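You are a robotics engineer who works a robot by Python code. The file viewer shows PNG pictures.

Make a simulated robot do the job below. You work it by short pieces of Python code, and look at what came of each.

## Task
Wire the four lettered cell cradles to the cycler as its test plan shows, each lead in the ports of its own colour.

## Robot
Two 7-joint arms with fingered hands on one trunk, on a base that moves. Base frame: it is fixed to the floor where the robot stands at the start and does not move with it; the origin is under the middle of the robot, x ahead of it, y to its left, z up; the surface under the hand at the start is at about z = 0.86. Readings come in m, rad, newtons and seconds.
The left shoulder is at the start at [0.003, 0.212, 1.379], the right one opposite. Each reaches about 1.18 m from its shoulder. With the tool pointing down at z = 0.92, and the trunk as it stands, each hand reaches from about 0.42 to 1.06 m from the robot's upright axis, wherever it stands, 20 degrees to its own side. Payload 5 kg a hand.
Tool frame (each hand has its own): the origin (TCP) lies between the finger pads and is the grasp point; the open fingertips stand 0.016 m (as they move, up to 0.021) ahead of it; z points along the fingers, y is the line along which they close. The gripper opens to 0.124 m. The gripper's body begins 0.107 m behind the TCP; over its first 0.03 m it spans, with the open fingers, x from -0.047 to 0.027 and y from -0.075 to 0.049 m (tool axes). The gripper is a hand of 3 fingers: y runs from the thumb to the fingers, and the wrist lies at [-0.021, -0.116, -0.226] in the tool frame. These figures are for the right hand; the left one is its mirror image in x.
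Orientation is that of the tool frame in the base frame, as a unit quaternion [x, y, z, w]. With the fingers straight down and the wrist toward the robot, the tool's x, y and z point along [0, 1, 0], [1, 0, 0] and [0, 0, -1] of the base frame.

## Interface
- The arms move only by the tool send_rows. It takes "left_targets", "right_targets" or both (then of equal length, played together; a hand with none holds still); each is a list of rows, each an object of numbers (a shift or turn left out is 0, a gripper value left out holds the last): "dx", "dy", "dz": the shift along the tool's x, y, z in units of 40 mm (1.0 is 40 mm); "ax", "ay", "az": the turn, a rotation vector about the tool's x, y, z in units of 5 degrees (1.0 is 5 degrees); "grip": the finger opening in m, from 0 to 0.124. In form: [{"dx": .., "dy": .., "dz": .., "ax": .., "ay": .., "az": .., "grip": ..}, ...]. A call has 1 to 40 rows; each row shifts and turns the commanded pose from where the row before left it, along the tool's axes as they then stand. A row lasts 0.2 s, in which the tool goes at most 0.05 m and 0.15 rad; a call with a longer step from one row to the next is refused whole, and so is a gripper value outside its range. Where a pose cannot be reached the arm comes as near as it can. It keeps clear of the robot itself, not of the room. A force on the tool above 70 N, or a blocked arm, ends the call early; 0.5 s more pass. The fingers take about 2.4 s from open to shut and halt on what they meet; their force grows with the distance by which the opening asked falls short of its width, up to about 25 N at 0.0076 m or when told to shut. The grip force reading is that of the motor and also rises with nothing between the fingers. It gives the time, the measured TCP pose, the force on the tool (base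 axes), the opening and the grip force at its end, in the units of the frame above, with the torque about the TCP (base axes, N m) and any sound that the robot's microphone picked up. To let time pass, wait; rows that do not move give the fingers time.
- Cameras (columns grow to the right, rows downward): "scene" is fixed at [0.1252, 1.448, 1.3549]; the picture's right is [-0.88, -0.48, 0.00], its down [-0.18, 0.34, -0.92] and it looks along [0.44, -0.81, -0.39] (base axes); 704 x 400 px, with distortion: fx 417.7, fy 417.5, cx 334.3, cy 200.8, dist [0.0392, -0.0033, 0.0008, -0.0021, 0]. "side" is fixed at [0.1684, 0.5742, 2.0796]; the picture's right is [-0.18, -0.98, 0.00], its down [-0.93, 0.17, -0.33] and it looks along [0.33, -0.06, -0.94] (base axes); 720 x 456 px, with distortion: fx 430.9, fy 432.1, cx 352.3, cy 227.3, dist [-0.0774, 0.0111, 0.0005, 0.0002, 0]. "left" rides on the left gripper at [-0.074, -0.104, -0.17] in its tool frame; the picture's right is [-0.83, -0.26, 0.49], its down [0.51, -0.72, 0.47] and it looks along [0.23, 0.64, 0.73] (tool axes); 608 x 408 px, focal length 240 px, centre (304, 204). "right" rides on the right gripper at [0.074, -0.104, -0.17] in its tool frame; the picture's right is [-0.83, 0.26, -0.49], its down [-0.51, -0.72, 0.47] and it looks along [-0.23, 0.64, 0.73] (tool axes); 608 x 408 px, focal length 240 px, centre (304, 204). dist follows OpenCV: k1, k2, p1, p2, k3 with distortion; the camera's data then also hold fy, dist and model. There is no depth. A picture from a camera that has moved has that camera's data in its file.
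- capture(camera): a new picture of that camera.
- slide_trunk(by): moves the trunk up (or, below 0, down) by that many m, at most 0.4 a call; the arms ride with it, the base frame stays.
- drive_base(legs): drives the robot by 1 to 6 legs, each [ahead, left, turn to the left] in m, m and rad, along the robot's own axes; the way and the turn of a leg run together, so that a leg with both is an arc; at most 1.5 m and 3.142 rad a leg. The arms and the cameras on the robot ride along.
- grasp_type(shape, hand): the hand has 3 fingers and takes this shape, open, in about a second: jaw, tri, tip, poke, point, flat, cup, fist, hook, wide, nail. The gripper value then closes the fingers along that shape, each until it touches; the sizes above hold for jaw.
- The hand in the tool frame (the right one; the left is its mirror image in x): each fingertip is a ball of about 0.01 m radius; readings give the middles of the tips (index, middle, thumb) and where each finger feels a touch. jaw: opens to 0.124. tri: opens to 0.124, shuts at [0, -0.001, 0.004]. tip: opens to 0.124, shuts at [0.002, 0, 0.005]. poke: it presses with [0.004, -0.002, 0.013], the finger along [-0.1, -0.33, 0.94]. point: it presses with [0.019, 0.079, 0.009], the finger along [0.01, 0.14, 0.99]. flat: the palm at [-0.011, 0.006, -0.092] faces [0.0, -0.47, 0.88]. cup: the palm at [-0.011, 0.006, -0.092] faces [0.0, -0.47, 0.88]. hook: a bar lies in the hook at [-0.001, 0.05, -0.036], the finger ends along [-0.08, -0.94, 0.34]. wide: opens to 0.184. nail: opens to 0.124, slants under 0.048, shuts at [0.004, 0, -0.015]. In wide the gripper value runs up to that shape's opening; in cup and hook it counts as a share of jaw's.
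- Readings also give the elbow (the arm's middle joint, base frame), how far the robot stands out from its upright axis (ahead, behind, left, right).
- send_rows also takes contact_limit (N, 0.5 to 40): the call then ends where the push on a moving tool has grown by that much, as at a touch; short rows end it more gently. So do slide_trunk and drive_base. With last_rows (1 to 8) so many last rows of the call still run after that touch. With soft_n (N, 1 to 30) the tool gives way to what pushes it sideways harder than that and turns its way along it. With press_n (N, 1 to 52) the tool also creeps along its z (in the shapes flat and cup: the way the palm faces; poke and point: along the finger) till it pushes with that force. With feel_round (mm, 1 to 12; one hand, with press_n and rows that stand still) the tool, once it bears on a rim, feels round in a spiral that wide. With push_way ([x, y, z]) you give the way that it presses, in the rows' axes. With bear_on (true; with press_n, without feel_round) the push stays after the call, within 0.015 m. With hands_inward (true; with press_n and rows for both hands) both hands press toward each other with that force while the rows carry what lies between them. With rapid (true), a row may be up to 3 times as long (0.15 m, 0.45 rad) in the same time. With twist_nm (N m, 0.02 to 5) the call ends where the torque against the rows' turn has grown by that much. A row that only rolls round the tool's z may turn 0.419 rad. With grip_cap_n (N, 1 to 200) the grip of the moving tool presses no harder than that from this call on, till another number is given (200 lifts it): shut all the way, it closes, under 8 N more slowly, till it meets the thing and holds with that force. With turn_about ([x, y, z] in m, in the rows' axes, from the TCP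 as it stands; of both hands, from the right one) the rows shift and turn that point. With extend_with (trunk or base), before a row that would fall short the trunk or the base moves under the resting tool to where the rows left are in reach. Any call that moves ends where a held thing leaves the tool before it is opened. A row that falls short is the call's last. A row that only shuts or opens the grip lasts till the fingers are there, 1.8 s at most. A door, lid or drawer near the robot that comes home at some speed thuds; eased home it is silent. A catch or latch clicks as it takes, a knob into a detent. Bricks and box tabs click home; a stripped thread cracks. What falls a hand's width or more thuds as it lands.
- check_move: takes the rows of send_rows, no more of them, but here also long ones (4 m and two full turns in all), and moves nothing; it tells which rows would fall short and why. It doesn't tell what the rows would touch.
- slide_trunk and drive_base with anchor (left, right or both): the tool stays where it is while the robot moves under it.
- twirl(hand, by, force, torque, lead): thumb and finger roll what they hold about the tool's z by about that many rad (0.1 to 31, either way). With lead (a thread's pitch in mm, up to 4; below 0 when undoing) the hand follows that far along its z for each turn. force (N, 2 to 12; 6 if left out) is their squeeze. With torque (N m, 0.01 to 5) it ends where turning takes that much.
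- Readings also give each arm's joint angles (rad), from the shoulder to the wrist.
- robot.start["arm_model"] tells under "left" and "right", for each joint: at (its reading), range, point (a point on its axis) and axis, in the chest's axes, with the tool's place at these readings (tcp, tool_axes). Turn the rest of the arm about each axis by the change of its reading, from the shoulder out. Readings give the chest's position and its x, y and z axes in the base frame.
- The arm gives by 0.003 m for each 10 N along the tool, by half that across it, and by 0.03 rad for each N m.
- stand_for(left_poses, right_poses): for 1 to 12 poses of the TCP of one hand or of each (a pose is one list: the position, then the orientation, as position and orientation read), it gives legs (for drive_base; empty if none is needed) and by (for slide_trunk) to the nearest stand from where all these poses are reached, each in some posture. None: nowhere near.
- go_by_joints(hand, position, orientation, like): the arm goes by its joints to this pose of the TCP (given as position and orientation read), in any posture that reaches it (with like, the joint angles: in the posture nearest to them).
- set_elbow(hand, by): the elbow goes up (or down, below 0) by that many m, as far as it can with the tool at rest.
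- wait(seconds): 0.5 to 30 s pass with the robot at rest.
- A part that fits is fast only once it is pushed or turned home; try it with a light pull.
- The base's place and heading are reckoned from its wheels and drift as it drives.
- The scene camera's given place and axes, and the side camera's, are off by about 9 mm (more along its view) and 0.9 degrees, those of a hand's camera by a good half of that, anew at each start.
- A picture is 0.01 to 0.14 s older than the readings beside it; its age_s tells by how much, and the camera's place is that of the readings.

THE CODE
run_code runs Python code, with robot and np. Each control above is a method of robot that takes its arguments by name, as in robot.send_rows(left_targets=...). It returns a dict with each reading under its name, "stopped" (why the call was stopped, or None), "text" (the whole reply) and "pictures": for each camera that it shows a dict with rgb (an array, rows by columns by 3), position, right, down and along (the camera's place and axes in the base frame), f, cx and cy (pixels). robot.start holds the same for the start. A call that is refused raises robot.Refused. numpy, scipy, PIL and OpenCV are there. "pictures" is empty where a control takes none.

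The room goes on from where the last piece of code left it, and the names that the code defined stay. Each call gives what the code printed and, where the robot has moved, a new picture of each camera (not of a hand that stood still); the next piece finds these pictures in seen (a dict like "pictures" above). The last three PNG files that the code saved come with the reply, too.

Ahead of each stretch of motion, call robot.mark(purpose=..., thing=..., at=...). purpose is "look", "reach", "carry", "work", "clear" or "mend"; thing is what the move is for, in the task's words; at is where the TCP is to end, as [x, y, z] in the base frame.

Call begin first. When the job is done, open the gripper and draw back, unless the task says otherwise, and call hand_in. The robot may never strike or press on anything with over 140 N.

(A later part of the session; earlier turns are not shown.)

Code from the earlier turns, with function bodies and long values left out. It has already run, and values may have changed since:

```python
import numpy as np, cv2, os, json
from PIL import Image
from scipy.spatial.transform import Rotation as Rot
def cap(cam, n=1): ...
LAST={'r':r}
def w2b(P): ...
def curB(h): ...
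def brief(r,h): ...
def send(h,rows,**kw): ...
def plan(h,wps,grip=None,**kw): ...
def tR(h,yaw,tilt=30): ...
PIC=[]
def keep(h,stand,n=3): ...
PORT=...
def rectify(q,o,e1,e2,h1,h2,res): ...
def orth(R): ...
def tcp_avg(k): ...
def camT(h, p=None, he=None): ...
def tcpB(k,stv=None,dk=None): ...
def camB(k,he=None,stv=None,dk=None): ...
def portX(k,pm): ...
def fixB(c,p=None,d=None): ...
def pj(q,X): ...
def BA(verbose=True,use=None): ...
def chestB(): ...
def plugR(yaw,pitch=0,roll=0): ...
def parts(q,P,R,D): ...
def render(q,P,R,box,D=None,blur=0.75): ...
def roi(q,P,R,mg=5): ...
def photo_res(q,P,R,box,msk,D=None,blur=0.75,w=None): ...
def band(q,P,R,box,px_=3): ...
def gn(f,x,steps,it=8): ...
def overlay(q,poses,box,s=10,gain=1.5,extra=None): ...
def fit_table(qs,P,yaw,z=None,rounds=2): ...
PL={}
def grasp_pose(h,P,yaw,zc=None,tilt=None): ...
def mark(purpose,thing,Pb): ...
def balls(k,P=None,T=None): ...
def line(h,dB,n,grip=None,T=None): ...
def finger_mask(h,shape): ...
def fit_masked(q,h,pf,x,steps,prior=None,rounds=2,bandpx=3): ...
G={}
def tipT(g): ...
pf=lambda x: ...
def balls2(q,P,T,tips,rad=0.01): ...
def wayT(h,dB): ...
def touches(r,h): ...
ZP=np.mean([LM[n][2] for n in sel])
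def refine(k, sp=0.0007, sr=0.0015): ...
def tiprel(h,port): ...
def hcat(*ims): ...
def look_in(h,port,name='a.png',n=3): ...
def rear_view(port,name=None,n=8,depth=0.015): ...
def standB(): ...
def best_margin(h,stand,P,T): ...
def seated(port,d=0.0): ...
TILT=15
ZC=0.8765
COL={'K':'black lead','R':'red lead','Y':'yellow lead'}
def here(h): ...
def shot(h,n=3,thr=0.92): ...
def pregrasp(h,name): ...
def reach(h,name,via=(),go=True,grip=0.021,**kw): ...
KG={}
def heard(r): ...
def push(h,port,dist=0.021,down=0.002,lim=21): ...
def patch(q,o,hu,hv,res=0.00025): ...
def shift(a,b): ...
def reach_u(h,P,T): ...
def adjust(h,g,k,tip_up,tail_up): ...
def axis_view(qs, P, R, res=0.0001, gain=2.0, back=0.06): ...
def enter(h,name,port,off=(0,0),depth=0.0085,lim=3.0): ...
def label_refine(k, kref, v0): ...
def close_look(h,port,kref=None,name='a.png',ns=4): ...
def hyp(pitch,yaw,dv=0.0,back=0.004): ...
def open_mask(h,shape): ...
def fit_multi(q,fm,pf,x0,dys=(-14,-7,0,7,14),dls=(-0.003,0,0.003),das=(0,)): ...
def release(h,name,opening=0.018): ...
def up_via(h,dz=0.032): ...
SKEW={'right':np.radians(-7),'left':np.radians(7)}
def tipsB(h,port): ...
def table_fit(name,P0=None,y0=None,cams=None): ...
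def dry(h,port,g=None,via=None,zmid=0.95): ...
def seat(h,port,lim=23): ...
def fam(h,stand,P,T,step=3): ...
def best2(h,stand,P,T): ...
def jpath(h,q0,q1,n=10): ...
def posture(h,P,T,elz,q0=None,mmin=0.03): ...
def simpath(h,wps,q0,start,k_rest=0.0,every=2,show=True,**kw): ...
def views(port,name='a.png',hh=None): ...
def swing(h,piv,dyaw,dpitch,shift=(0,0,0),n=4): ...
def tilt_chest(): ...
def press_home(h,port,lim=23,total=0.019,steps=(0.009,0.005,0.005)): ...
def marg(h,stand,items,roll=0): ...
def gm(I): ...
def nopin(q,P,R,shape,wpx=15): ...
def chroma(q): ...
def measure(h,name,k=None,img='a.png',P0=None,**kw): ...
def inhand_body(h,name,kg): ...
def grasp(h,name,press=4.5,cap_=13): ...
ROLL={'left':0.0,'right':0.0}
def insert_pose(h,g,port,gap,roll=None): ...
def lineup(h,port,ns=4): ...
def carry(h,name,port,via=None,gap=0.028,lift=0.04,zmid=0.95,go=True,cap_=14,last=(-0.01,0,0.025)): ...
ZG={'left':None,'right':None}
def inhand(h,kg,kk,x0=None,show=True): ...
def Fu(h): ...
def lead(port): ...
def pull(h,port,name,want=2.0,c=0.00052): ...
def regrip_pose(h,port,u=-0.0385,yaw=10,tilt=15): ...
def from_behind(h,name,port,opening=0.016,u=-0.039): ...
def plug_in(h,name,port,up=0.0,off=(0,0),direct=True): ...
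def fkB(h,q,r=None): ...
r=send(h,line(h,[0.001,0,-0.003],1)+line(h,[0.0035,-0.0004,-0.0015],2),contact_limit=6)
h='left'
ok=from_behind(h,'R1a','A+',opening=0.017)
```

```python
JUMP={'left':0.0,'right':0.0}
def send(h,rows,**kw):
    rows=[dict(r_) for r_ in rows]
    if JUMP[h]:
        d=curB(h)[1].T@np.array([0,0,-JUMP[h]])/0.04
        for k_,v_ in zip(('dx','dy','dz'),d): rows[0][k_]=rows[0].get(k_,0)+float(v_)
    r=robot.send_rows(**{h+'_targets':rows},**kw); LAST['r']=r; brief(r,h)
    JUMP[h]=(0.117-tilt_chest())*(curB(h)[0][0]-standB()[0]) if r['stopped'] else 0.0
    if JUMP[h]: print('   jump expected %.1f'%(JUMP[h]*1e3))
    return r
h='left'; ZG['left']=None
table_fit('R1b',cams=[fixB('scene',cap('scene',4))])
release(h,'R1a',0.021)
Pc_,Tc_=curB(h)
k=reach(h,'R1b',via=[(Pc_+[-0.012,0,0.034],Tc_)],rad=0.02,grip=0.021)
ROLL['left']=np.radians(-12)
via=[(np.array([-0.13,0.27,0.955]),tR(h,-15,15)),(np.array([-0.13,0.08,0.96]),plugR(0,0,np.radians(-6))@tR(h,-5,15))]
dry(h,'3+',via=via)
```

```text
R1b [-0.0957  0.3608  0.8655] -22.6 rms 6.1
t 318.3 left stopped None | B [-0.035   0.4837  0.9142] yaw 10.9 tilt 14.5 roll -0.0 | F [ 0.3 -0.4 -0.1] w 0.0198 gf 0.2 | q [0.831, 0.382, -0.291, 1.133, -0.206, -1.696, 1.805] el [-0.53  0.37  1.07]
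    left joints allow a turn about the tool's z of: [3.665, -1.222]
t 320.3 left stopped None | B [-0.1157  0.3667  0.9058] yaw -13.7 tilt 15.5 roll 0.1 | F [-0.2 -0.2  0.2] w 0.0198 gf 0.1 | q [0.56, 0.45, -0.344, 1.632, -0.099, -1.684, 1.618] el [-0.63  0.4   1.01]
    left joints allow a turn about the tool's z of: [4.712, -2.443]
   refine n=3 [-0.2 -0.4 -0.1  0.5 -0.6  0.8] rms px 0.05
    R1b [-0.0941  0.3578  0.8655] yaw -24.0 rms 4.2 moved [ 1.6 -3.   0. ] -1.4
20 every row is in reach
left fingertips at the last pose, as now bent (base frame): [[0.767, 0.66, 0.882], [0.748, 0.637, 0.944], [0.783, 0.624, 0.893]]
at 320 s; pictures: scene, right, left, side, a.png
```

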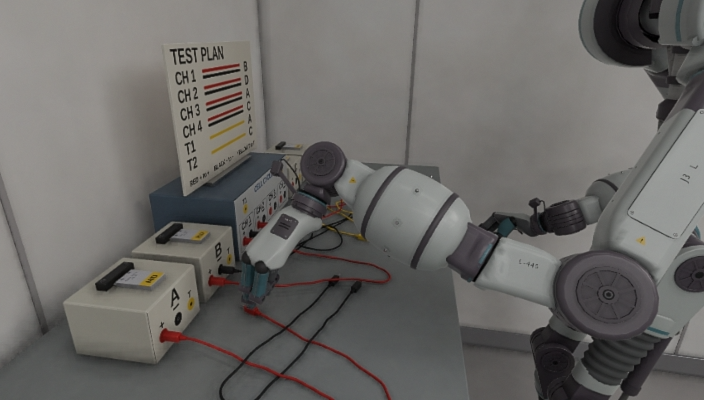

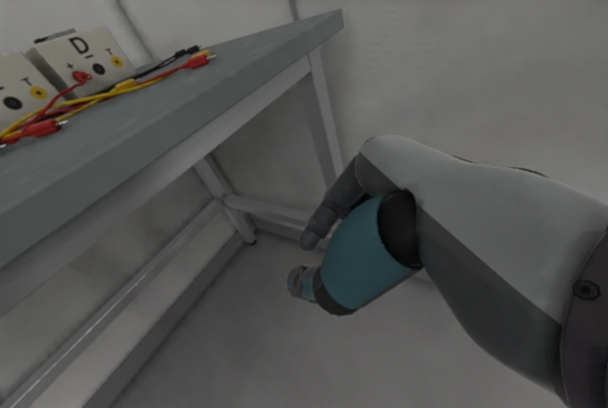

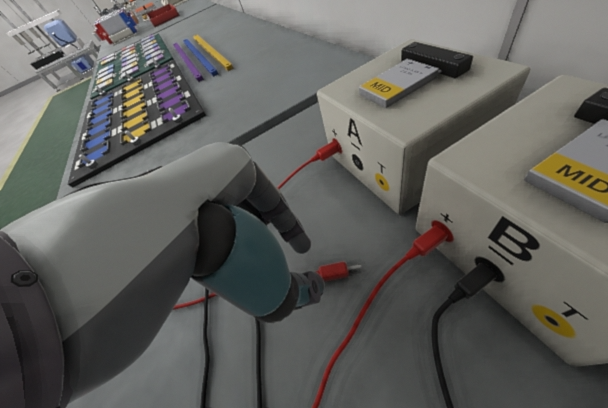

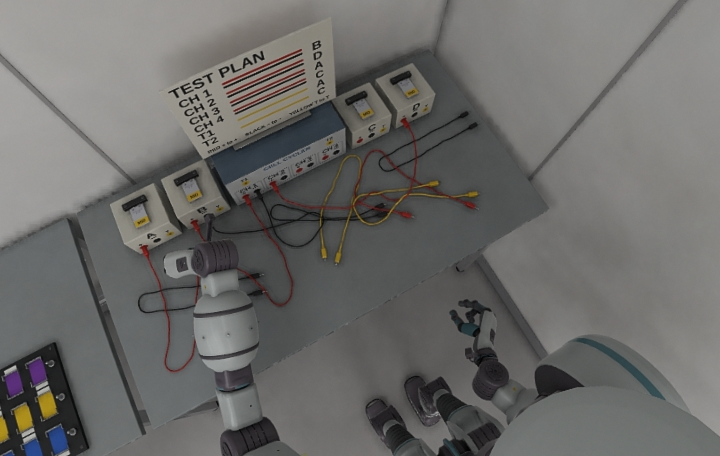

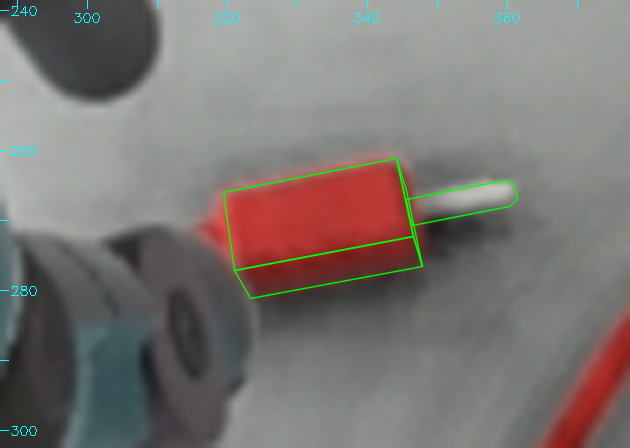

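```python
def grasp(h,name,press=3.8,cap_=13):
    P,y=PL[name][:2]; Pg,Tg=grasp_pose(h,P,y+SKEW[h],zc=ZC+0.0003); ZG[h]=None
    mark('reach',COL[name[0]],Pg+[0,0,-0.003])
    r=send(h,plan(h,[(Pg,Tg)],start=here(h),vmax=0.02,vend=0.004))
    dz=float(np.clip(0.8782-curB(h)[0][2],-0.006,0.0)) if r[h+'_force'][2]<1.5 else 0.0
    r=send(h,line(h,[0,0,dz],1)+[{}]*3+[dict(grip=0.0)],press_n=press,push_way=wayT(h,[0,0,-1]),grip_cap_n=cap_); touches(r,h)
    KG[h]=shot(h,2); G[h]=inhand_body(h,name,KG[h]); return r[h+'_grasp_force']>7 and r[h+'_grip_width']>0.002
h='left'
if grasp(h,'R1b'): k=carry(h,'R1b','3+',via=via)
```

```text
t 321.2 left stopped None | B [-0.1003  0.3618  0.8809] yaw -15.0 tilt 14.7 roll -0.2 | F [ 0.1  0.1 -0.6] w 0.0198 gf 0.1 | q [0.572, 0.431, -0.36, 1.559, -0.105, -1.628, 1.609] el [-0.62  0.39  1.  ]
    left joints allow a turn about the tool's z of: [4.538, -2.443]
t 322.7 left stopped None | B [-0.1018  0.3602  0.8775] yaw -15.0 tilt 14.9 roll -0.2 | F [-1.  -1.9  5.7] w 0.004 gf 2.6 | q [0.569, 0.428, -0.358, 1.555, -0.105, -1.618, 1.611] el [-0.63  0.39  1.  ]
    left_touch: [[-0.0005, 0.0048, 0.0065], -, [0.0059, -0.019, 0.0144]] / left joints allow a turn about the tool's z of: [1.745, -2.443]
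   tips [-0.0039, 0.012, 0.0063] [-0.0002, -0.0186, 0.0043] mid [0.0115, -0.0039, -0.0565] | tip z [np.float64(0.8724), np.float64(0.8735)] touch z [np.float64(0.8713), None, np.float64(0.8621)]
   refine n=3 [-0.2 -0.1  0.2 -0.5 -0.   0.2] rms px 0.06
   in hand [-0.0052 -0.0038  0.0141] skew -9.2 tip [-0.0314 -0.0082  0.0211] rms 2.8 tcp z 0.8777 chest 0.1096
at 323 s; pictures: scene, left, side
```

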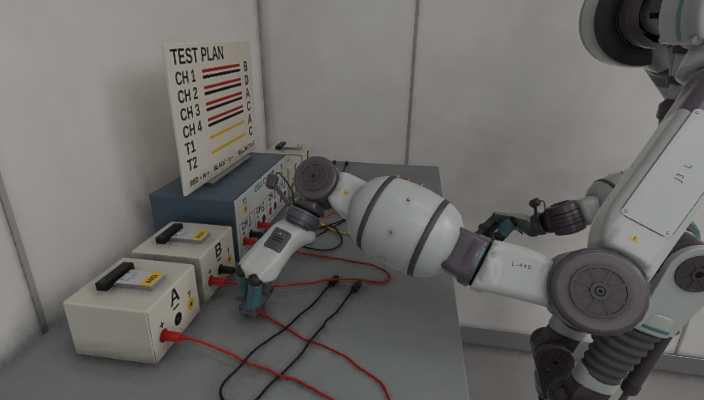

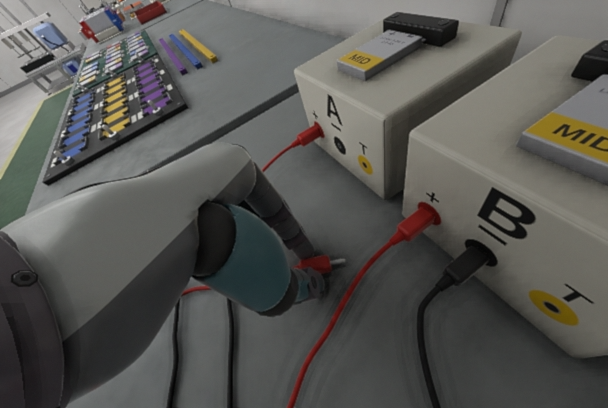

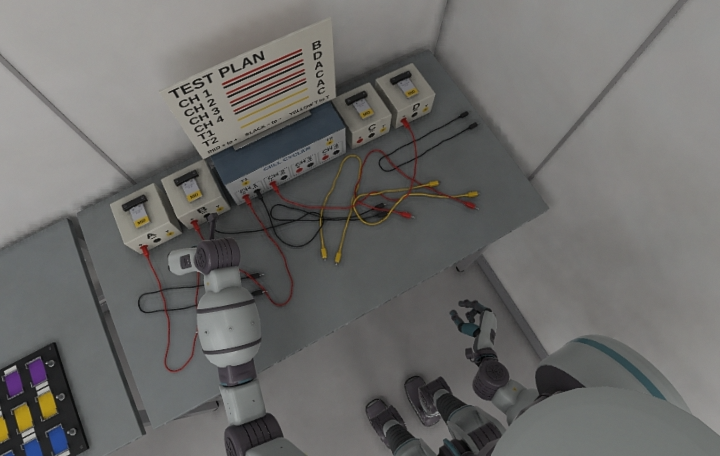

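```python
h='left'
zg=tcpB(KG[h])[0][2]
r=send(h,[dict(grip=0.0),{},{}],grip_cap_n=14); touches(r,h)
kk=shot(h,3); ZG[h]=zg-0.0003; G[h]=inhand(h,KG[h],kk)
P_,T_=tcpB(kk); g=G[h]
Image.fromarray(overlay(camB(kk),[(P_+T_@g[0],T_@g[1])],(280,235,350,290),12,gain=1.5)).save('a.png')
```

```text
t 323.9 left stopped None | B [-0.1017  0.3603  0.877 ] yaw -15.0 tilt 14.9 roll -0.2 | F [-1.1 -1.5  4.1] w 0.0057 gf 13.8 | q [0.569, 0.428, -0.358, 1.553, -0.106, -1.618, 1.613] el [-0.63  0.39  1.  ]
    left_touch: [[-0.0025, 0.004, 0.0058], -, [0.0015, -0.0125, 0.0073]] / left joints allow a turn about the tool's z of: [1.745, -2.443]
   tips [-0.0037, 0.0101, 0.005] [-0.0007, -0.0169, 0.0037] mid [0.0123, -0.0038, -0.0683] | tip z [np.float64(0.8731), np.float64(0.8737)] touch z [np.float64(0.872), None, np.float64(0.8696)]
   refine n=3 [-0.1 -0.2  0.1 -0.3 -0.   0.3] rms px 0.04
   in hand [-0.0062 -0.0029  0.014 ] skew -11.6 tip [-0.0323 -0.0085  0.021 ] rms 6.7 [6.7 6.7 6.7 6.7 6.7] tcp z at grasp 0.8774
at 324 s; pictures: scene, side, a.png
```

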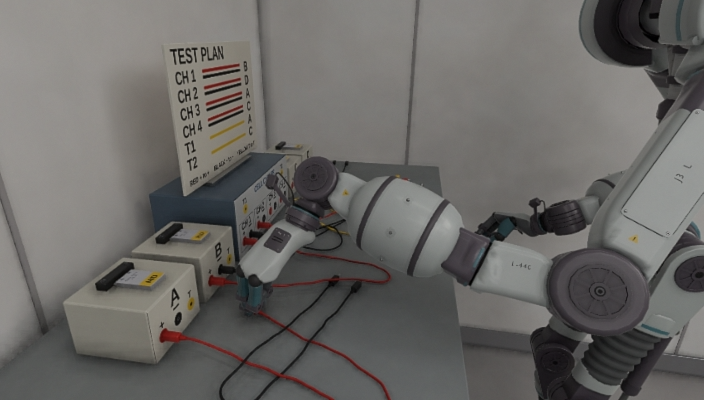

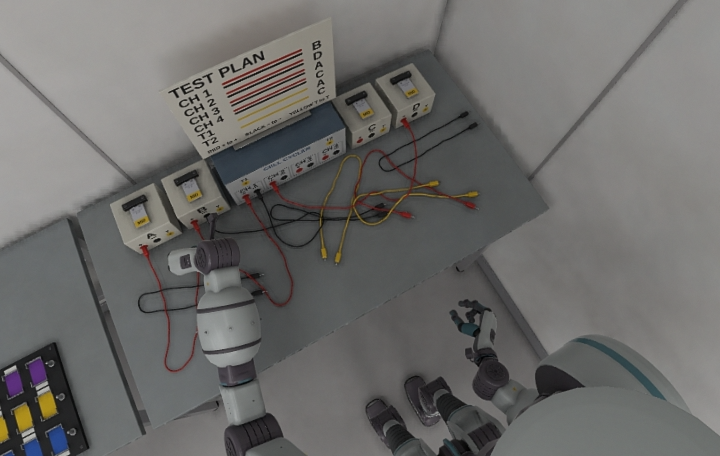

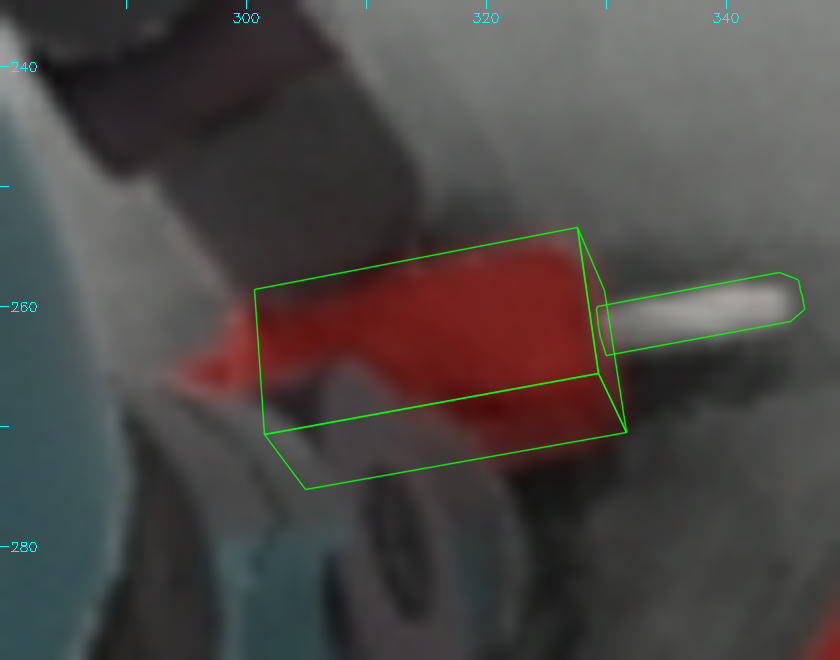

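```python
def grasp(h,name,press=3.8,cap_=14):
    P,y=PL[name][:2]; Pg,Tg=grasp_pose(h,P,y+SKEW[h],zc=ZC+0.0003); ZG[h]=None
    mark('reach',COL[name[0]],Pg+[0,0,-0.003])
    r=send(h,plan(h,[(Pg,Tg)],start=here(h),vmax=0.02,vend=0.004))
    dz=float(np.clip(0.8786-curB(h)[0][2],-0.006,0.0)) if r[h+'_force'][2]<1.5 else 0.0
    r=send(h,line(h,[0,0,dz],1)+[{}]*3+[dict(grip=0.0),{},{}],press_n=press,push_way=wayT(h,[0,0,-1]),grip_cap_n=cap_)
    if r[h+'_grasp_force']<10: r=send(h,[dict(grip=0.0),{},{}],grip_cap_n=cap_)
    touches(r,h); KG[h]=shot(h,2); G[h]=inhand_body(h,name,KG[h]); return r[h+'_grasp_force']>7 and r[h+'_grip_width']>0.002
h='left'
k=carry(h,'R1b','3+',via=via)
```

```text
t 328.7 left stopped None | B [-0.068  -0.0208  0.89  ] yaw 11.6 tilt 12.4 roll -11.7 | F [-0.2  0.2  0.3] w 0.0051 gf 6.2 | q [0.876, -0.145, -0.539, 1.063, -0.202, -1.941, 2.271] el [-0.5   0.12  1.06]
    left_touch: [[-0.0031, 0.0041, 0.0047], -, [-0.0016, -0.0092, 0.0044]] / left joints allow a turn about the tool's z of: [2.793, -1.047]
   tips [-0.0027, 0.0106, 0.0056] [-0.0007, -0.0169, 0.0037] mid [0.0115, -0.0025, -0.071] | tip z [np.float64(0.8831), np.float64(0.89)] touch z [np.float64(0.8853), None, np.float64(0.888)]
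   in hand [-0.0057 -0.0031  0.0139] skew -9.6 tip [-0.0319 -0.0077  0.0209] rms 6.7 [6.1 6.1 6.1 6.1 6.1] tcp z at grasp 0.8774
   tip moved in hand [ 0.4  0.7 -0.1] tip-port [-30.9   1.2 -15.7] [] chest 0.1114
at 329 s; pictures: scene, left, side, a.png
```

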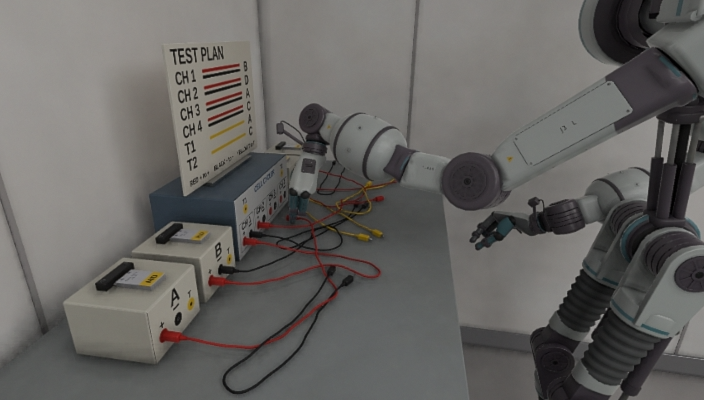

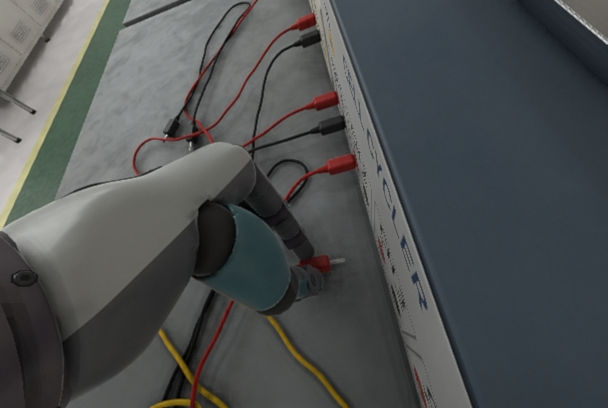

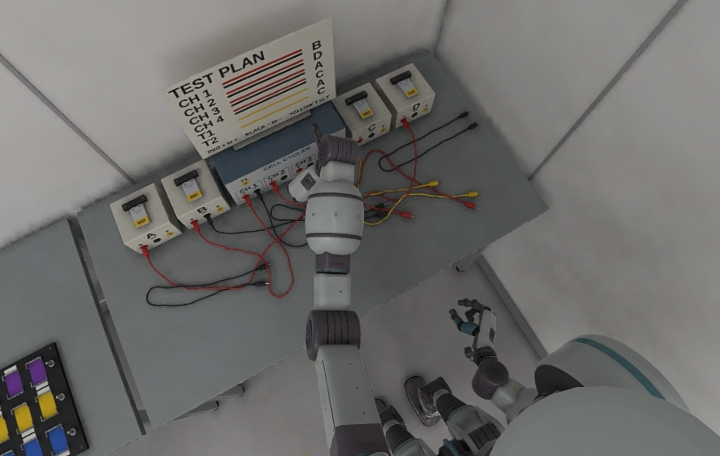

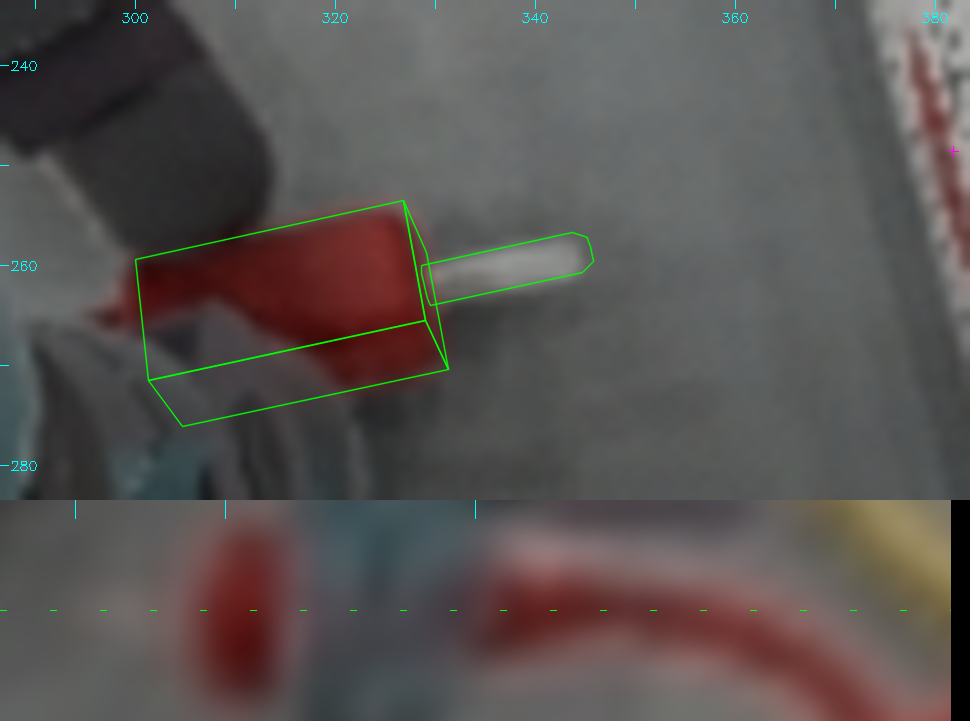

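```python
h='left'
Pi,Ti=insert_pose(h,G[h],'3+',0.028); print(np.degrees(Rot.from_matrix(curB(h)[1]@Ti.T).as_rotvec()).round(2),LAST['r']['trunk travel left (down, up)'],LAST['r']['chest position'],w2b(LAST['r']['right_position']))
def approach(h,name,port,gap=0.007,off=(0,0),start=None):
    Pi,Ti=insert_pose(h,G[h],port,gap); Pi=Pi+[0,off[0],off[1]]
    rows=plan(h,[(Pi+[-0.006,0,0],Ti),(Pi,Ti)],start=start or here(h),vmax=0.012,vend=0.003,rad=0.006,wmax=0.06)
    c=robot.check_move(**{h+'_targets':rows+line(h,[0.03,0,0],2,T=Ti)})
    if not c['text'].startswith('every row is in reach'): print(c['text']); return None
    mark('work',COL[name[0]],Pi+[0.022,0,0]); r=send(h,rows); d=tiprel(h,port); print('   tip',d,'chest %.4f'%tilt_chest()); return d
d=approach(h,'R1b','3+',gap=0.014)
k=lineup(h,'3+')
```

```text
[0.22 0.85 1.66] [-0.565, -0.001] [-0.0399, 0.3783, 1.3817] [-0.58234853 -0.26555936  0.73581224]
t 329.7 left stopped None | B [-0.052  -0.0209  0.9058] yaw 10.1 tilt 13.2 roll -11.9 | F [ 0.9  0.2 -0.8] w 0.0051 gf 5.8 | q [0.929, -0.11, -0.607, 1.047, -0.108, -1.932, 2.293] el [-0.48  0.13  1.08]
    left_touch: [[-0.0014, 0.0057, 0.0042], -, [-0.0015, -0.0085, 0.0043]] / left joints allow a turn about the tool's z of: [2.618, -1.047]
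   tip [-15.    1.2   1. ] chest 0.1104
   in hand [-0.0056 -0.003   0.0138] skew -9.7 tip [-0.0317 -0.0076  0.0209] rms 6.0 [5.1 5.1 5.1 5.1 5.1] tcp z at grasp 0.8774
   tip moved in hand [ 0.2  0.2 -0. ] tip-port [-15.7   1.3   1.1] [] chest 0.1104
at 330 s; pictures: scene, left, side, a.png
```

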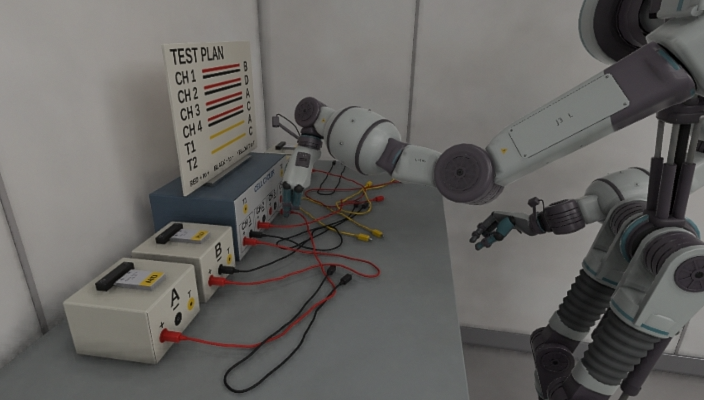

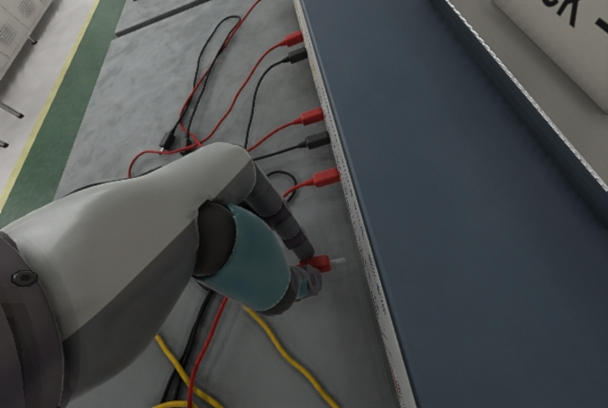

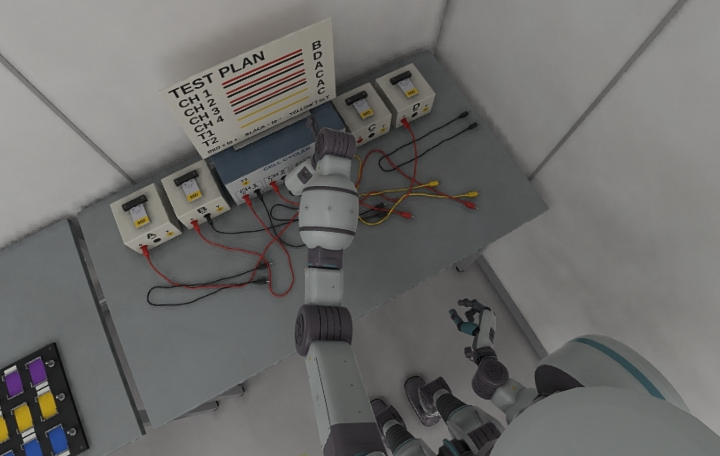

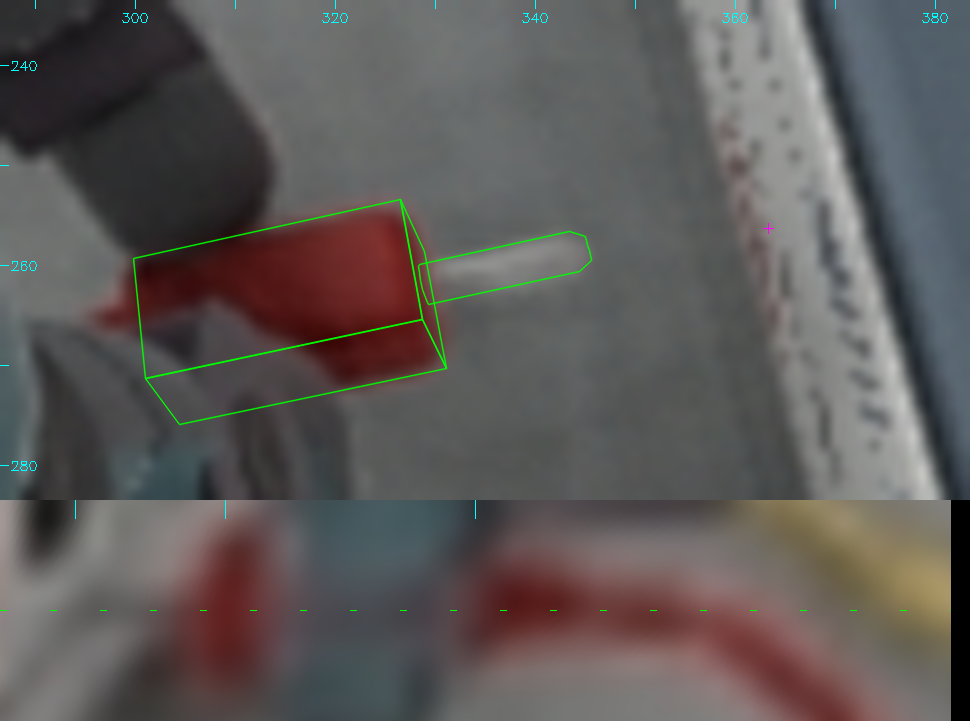

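```python
def enter(h,name,port,off=(0,0),depth=0.004,lim=5.0,low=0.0007):
    d=np.array(here(h)[0]+here(h)[1]@tipT(G[h])-PORT[port])
    if d[0]<-0.02 or abs(d[1:]).max()>0.003:
        d=approach(h,name,port,gap=0.006,off=(off[0],off[1]-low))
        if d is None: return False
        e=(np.array([0,off[0],off[1]-low])*1e3-d)*1e-3; e=np.where(abs(e)>0.001,e*0.6,0); rows=line(h,[0.003,e[1],e[2]],1)+line(h,[depth+0.003,0,0],4)
    else:
        Pi,Ti=insert_pose(h,G[h],port,0.003); Pi=Pi+[0,off[0],off[1]-low]; mark('work',COL[name[0]],Pi+[0.018,0,0])
        rows=plan(h,[(Pi+[-0.004,0,0],Ti),(Pi,Ti)],start=here(h),vmax=0.005,vend=0.003,rad=0.003,wmax=0.04)+line(h,[depth+0.003,0,0],4,T=Ti)
    r=send(h,rows,contact_limit=lim); d=tiprel(h,port); print('   tip',d)
    return not r['stopped'] and Fu(h)>-4.5
def plug_in(h,name,port,up=0.0,off=(0,0),direct=True,depth=0.004):
    k=PIC[-1]; G[h]=adjust(h,G[h],k,up,up)
    ok=enter(h,name,port,off=off,depth=depth); d=tiprel(h,port)
    if ok:
        dz=-0.0012-0.5*np.clip(d[2]*1e-3+0.0007,-0.001,0.003); go=0.0115-depth
        r=send(h,line(h,[go*0.25,0,dz],1)+line(h,[go*0.75,lead(port)*0.3,-0.0006],3),contact_limit=12); d=tiprel(h,port); print('   tip',d,'chest %.4f'%tilt_chest()); ok='snap' in heard(r)
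        if not ok and d[0]>7.5 and d[2]<1.5 and not r['stopped']:
            if direct:
                r=send(h,line(h,[0.0095+(21+Fu(h))*0.0004,lead(port)*0.7,-0.001],7),contact_limit=26+min(Fu(h),0),grip_cap_n=22); print('   tip',tiprel(h,port),'fingers',tipsB(h,port).tolist(),'chest %.4f'%tilt_chest()); ok='snap' in heard(r)
            else: ok=from_behind(h,name,port)
        if ok: ok=pull(h,port,name)
    print('SEATED' if ok else 'NOT SEATED')
    if not ok: views(port,hh=h)
    return ok
def from_behind(h,name,port,opening=0.016,u=-0.039):
    mark('work',COL[name[0]],PORT[port]+[-0.032,0,0.004])
    back=max(-Fu(h),0)*0.00042
    r=send(h,line(h,[-back,0,0],2)+[dict(grip=opening)])
    Pq,Tq=regrip_pose(h,port,u,tilt=TILT); r=send(h,plan(h,[(Pq,Tq)],vmax=0.009,vend=0.004,wmax=0.06)+[dict(grip=0.0)],grip_cap_n=12); f=tipsB(h,port); print('   fingers',f.tolist())
    r=send(h,line(h,[-0.0335-f[:,0].mean()*1e-3+0.0100,lead(port),-0.001],8),contact_limit=28); print('   fingers',tipsB(h,port).tolist(),'chest %.4f'%tilt_chest())
    return 'snap' in heard(r)
h='left'
ok=plug_in(h,'R1b','3+',up=0.0,depth=0.0035)
```

```text
t 331.7 left stopped None | B [-0.0332 -0.0213  0.9053] yaw 9.8 tilt 13.2 roll -12.1 | F [-1.7  0.7  0. ] w 0.006 gf 6.4 | q [1.04, -0.044, -0.817, 0.963, 0.154, -1.881, 2.409] el [-0.45  0.16  1.12]
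    left_touch: [[-0.0011, 0.004, 0.0051], -, [-0.0023, -0.0085, 0.0042]] / left joints allow a turn about the tool's z of: [2.618, -0.873]
   tip [3.6 0.7 0.5]
t 333.1 left stopped None | B [-0.0272 -0.0225  0.9022] yaw 9.7 tilt 13.4 roll -12.0 | F [-9.1  1.9  1.2] w 0.0057 gf 14.1 | q [1.096, -0.019, -0.934, 0.92, 0.286, -1.847, 2.464] el [-0.44  0.17  1.13]
    left_touch: [[-0.0026, 0.005, 0.0049], -, [-0.0011, -0.0082, 0.0028]] / left joints allow a turn about the tool's z of: [2.618, -0.873]
   tip [ 9.7 -0.5 -2.4] chest 0.1098
t 335.1 left stopped None | B [-0.016  -0.0214  0.9033] yaw 10.1 tilt 13.0 roll -12.0 | F [-19.3   2.4   5.2] w 0.0052 gf 22.0 | q [1.141, -0.03, -0.983, 0.846, 0.347, -1.805, 2.473] el [-0.43  0.16  1.15]
    left_touch: [[-0.0022, 0.0058, 0.0053], -, [0.0048, -0.0067, 0.0022]] / left joints allow a turn about the tool's z of: [4.189, -0.524] / heard: snap
   tip [20.8  0.8 -1.6] fingers [[-12.3, 16.3, 2.8], [-20.5, -9.4, 8.5]] chest 0.1089
t 336.4 left stopped None | B [-0.0199 -0.0222  0.9019] yaw 9.7 tilt 13.5 roll -12.2 | F [8.1 0.8 5.1] w 0.005 gf 21.3 | q [1.124, -0.014, -0.981, 0.892, 0.34, -1.82, 2.485] el [-0.43  0.17  1.15]
    left_touch: [[-0.0026, 0.005, 0.0051], -, [0.0028, -0.0077, 0.0023]] / left joints allow a turn about the tool's z of: [4.363, -0.873]
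   pull 8.1 N
SEATED
at 336 s; pictures: scene, left, side
```

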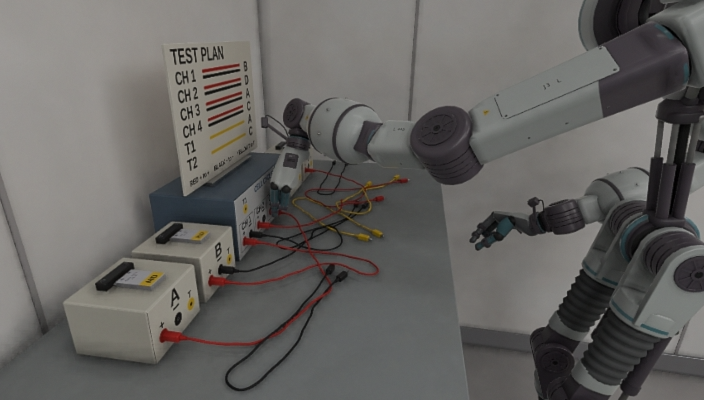

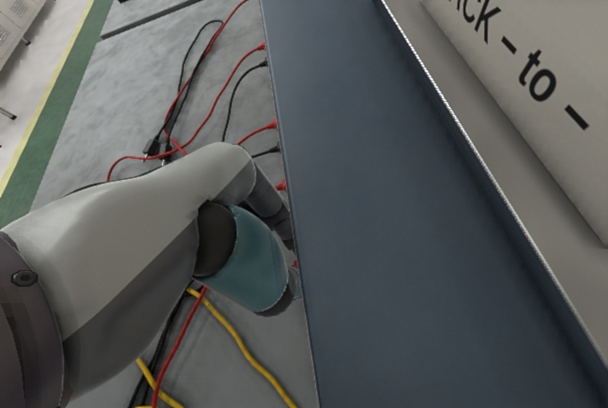

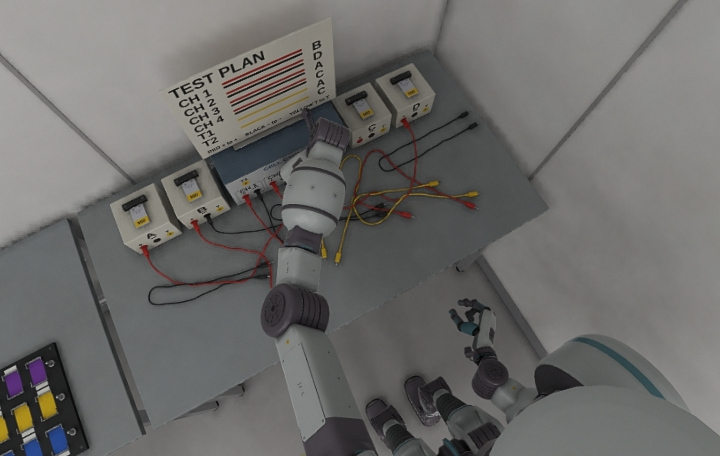

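```python
def topview(q,u0,v0,hu,hv,res=0.0005,z=0.864,gain=1.6,step=0.05):
    im=np.clip(rectify(q,[u0,v0,z],[0,-1,0],[-1,0,0],hv,hu,res)*gain,0,255).astype(np.uint8).copy()
    for u in np.arange(np.ceil((u0-hu)/step)*step,u0+hu,step):
        y=int((u0+hu-u)/res); cv2.line(im,(0,y),(8,y),(0,255,255)); cv2.putText(im,'%.2f'%u,(10,y+4),0,0.4,(0,255,255))
    for v in np.arange(np.ceil((v0-hv)/step)*step,v0+hv,step):
        x=int((v0+hv-v)/res); cv2.line(im,(x,0),(x,8),(0,255,255)); cv2.putText(im,'%.2f'%v,(x-14,20),0,0.4,(0,255,255))
    return im
qc=fixB('scene',cap('scene',8)); kprev=[k_ for k_ in PIC if k_['h']=='left'][-1]; kn=keep('left',2,5); kn['obs']={}
a=topview(qc,-0.22,0.3,0.13,0.3); b=topview(camB(kn),-0.22,0.3,0.13,0.3)
Image.fromarray(np.vstack([a,b])).save('a.png')
Image.fromarray(overlay(qc,[],(280,245,390,305),10,gain=1.8)).save('b.png')
```

```text
at 336 s; pictures: a.png, b.png
```

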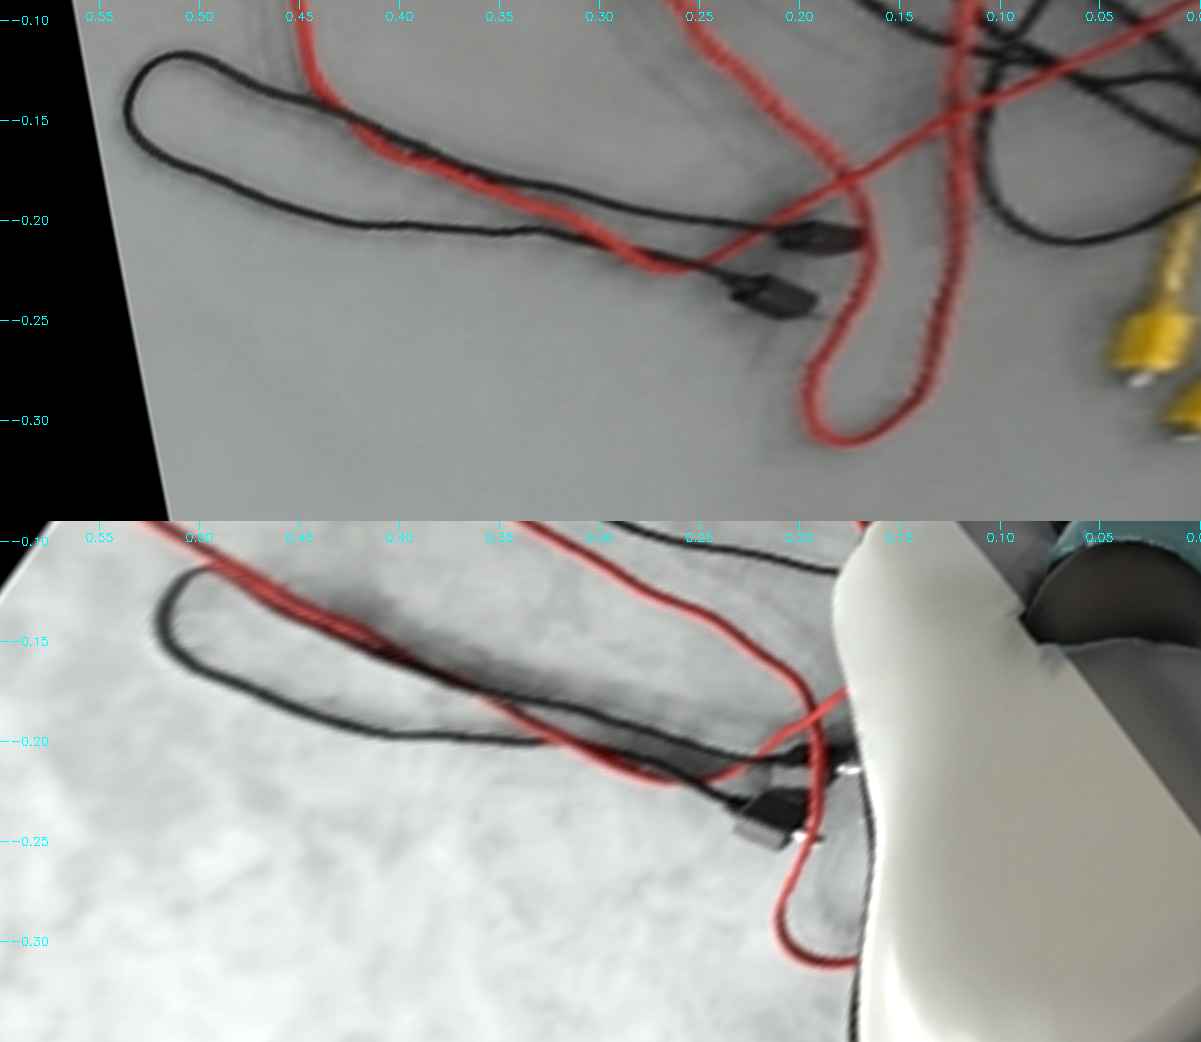

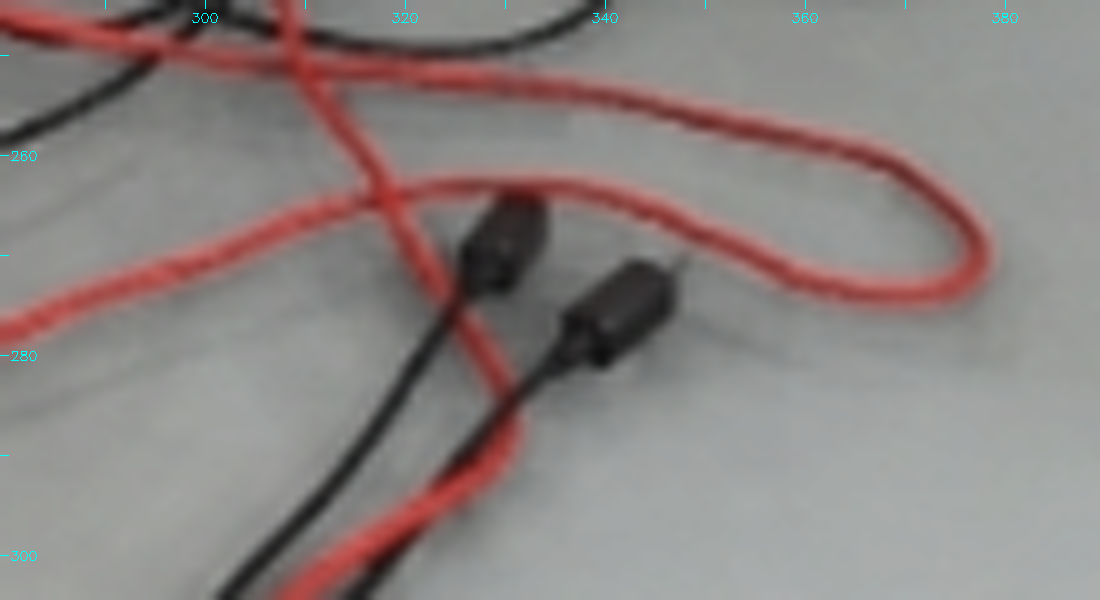

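```python
h='left'
table_fit('K1b',P0=[-0.238,0.215,ZP],y0=np.radians(-115),cams=[qc]); table_fit('K1a',P0=[-0.207,0.192,ZP],y0=np.radians(-95),cams=[qc])
release(h,'R1b',0.017)
ROLL['left']=0.0
k=reach(h,'K1b',via=up_via(h)+[(np.array([-0.15,0.08,0.96]),tR(h,-45,15))],rad=0.02,grip=0.017)
Image.fromarray(topview(camB(k),-0.22,0.2,0.07,0.1,res=0.00025,gain=1.3,step=0.02)).save('b.png')
```

```text
K1b [-0.2391  0.2153  0.8655] -114.8 rms 7.0
K1a [-0.2098  0.1928  0.8655] -99.9 rms 8.7
t 340.2 left stopped None | B [-0.0157 -0.0231  0.9162] yaw 9.7 tilt 13.7 roll -12.1 | F [ 1.   0.6 -1.3] w 0.0186 gf 0.0 | q [1.14, -0.017, -0.972, 0.89, 0.34, -1.833, 2.477] el [-0.43  0.16  1.15]
    left joints allow a turn about the tool's z of: [2.618, -0.873]
t 345.5 left stopped None | B [-0.2377  0.2324  0.8989] yaw -106.0 tilt 14.9 roll -0.3 | F [-0.3 -0.3  0.8] w 0.0186 gf 0.1 | q [1.026, 1.105, -1.342, 1.88, 0.995, -0.648, 0.705] el [-0.65  0.62  1.24]
    left joints allow a turn about the tool's z of: [0.175, -2.443]
   refine n=5 [-0.7 -0.2 -0.9 -0.4 -0.3  0.2] rms px 0.04
    K1b [-0.2376  0.2127  0.8655] yaw -117.9 rms 7.2 moved [ 1.5 -2.6  0. ] -3.1
at 346 s; pictures: scene, right, left, side, a.png, b.png
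```

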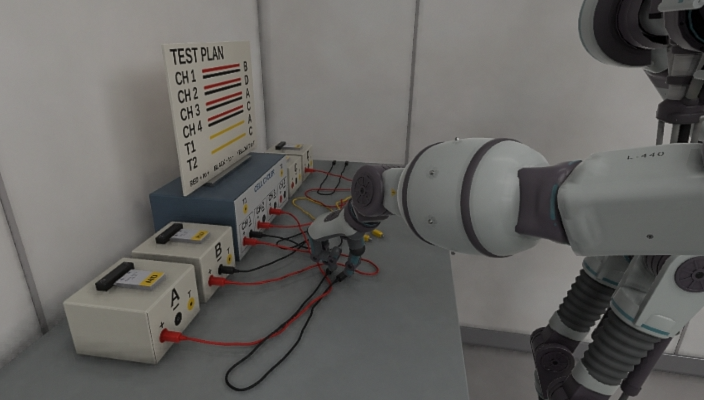

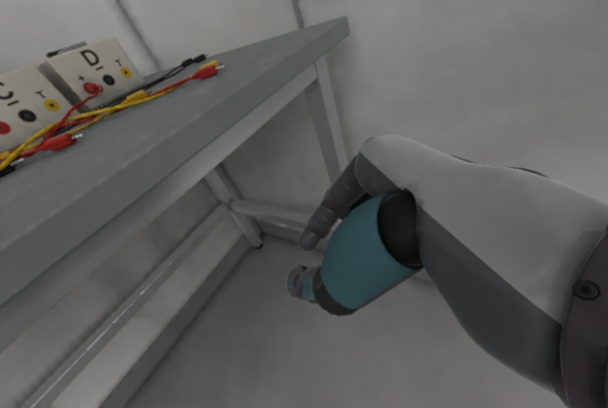

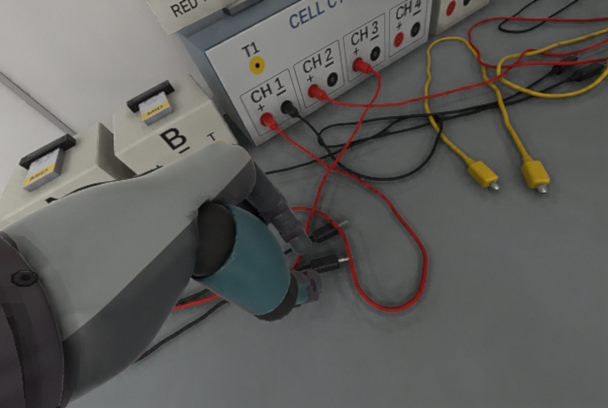

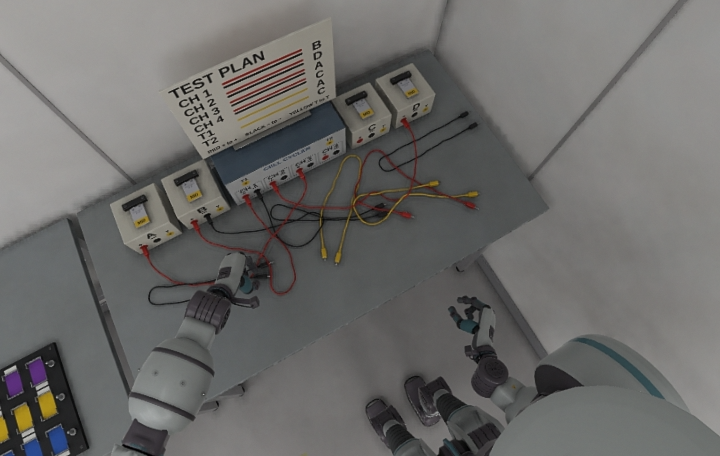

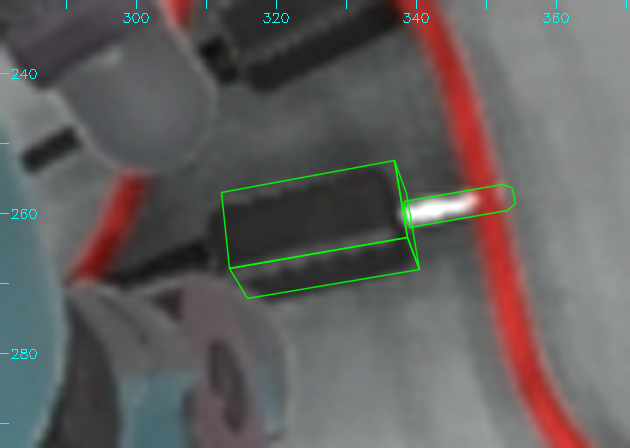

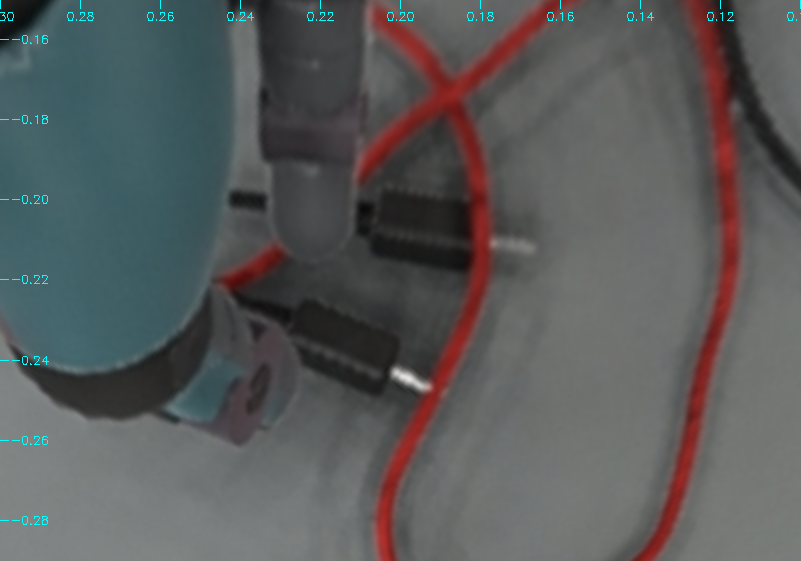

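```python
print(LAST['r']['text']); print(w2b(LAST['r']['right_position']),tilt_chest())
print(robot.start['chest position'],robot.start['chest axes'],robot.start['trunk travel left (down, up)'])
for k_ in [k_ for k_ in PIC if k_['h']=='left'][-14:]: print(tcpB(k_)[0].round(4),k_['p'].get('age_s'))
```

```text
t: 345.5
left_position: [0.4752, 0.8104, 0.8989]
left_orientation: [0.683, 0.719, -0.091, 0.092]
left_force: [-0.2, -0.4, 0.8]
left_moment: [0.03, -0.03, 0.02]
left_grip_width: 0.0186
left_grasp_force: 0.1
left_shape: tip
left_fingertips: [[-0.0021, 0.0189, 0.0048], [0.0128, -0.004, -0.0574], [0.0004, -0.0192, 0.0031]]
left_joint angles: [1.026, 1.105, -1.342, 1.88, 0.995, -0.648, 0.705]
left_elbow: [-0.0384, 1.0428, 1.2365]
right_position: [0.3183, 0.2306, 0.7436]
right_orientation: [0.871, 0.268, 0.398, -0.109]
right_force: [-0.2, -0.1, -0.1]
right_moment: [0.01, 0.02, 0.03]
right_grip_width: 0.0188
right_grasp_force: 0.1
right_shape: tip
right_fingertips: [[0.0025, 0.0183, 0.0055], [-0.0122, -0.0042, -0.0571], [-0.0005, -0.0203, 0.0026]]
right_joint angles: [-0.74, 0.204, -0.187, 2.131, -1.122, -0.777, 2.538]
right_elbow: [-0.234, -0.0096, 1.0458]
left joints allow a turn about the tool's z of: [0.175, -2.443]
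trunk travel left (down, up): [-0.565, -0.001]
robot x, y, heading: [-0.0197, 0.3865, 0.335]
stands out: [0.677, 0.417, 0.71, 0.374]
chest position: [-0.0395, 0.3771, 1.3808]
chest axes: [[0.9381, 0.3276, -0.1126], [-0.3297, 0.9441, 0.0], [0.1063, 0.0371, 0.9936]]
[-0.57409181 -0.26521774  0.74361224] 0.11258818765749808
[-0.0152, -0.0007, 1.3823] [[0.9931, 0.0, -0.1172], [0.0, 1.0, 0.0], [0.1172, 0.0, 0.9931]] [-0.563, 0.0]
[-0.0797  0.4082  0.8829] 0.035
[-0.0625  0.4803  0.9089] 0.034
[-0.0625  0.4803  0.9089] 0.034
[-0.0259  0.4826  0.9146] 0.047
[-0.0271  0.4825  0.9072] 0.035
[-0.0243  0.482   0.9053] 0.035
[-0.0377  0.4818  0.9016] 0.047
[-0.1148  0.3654  0.9063] 0.034
[-0.1021  0.36    0.8777] 0.037
[-0.1019  0.3601  0.8772] 0.024
[-0.0678 -0.0218  0.8896] 0.042
[-0.0526 -0.021   0.906 ] 0.025
[-0.0196 -0.0226  0.9019] 0.045
[-0.2376  0.2314  0.8985] 0.026
at 346 s; pictures: none, as the robot has not moved
```

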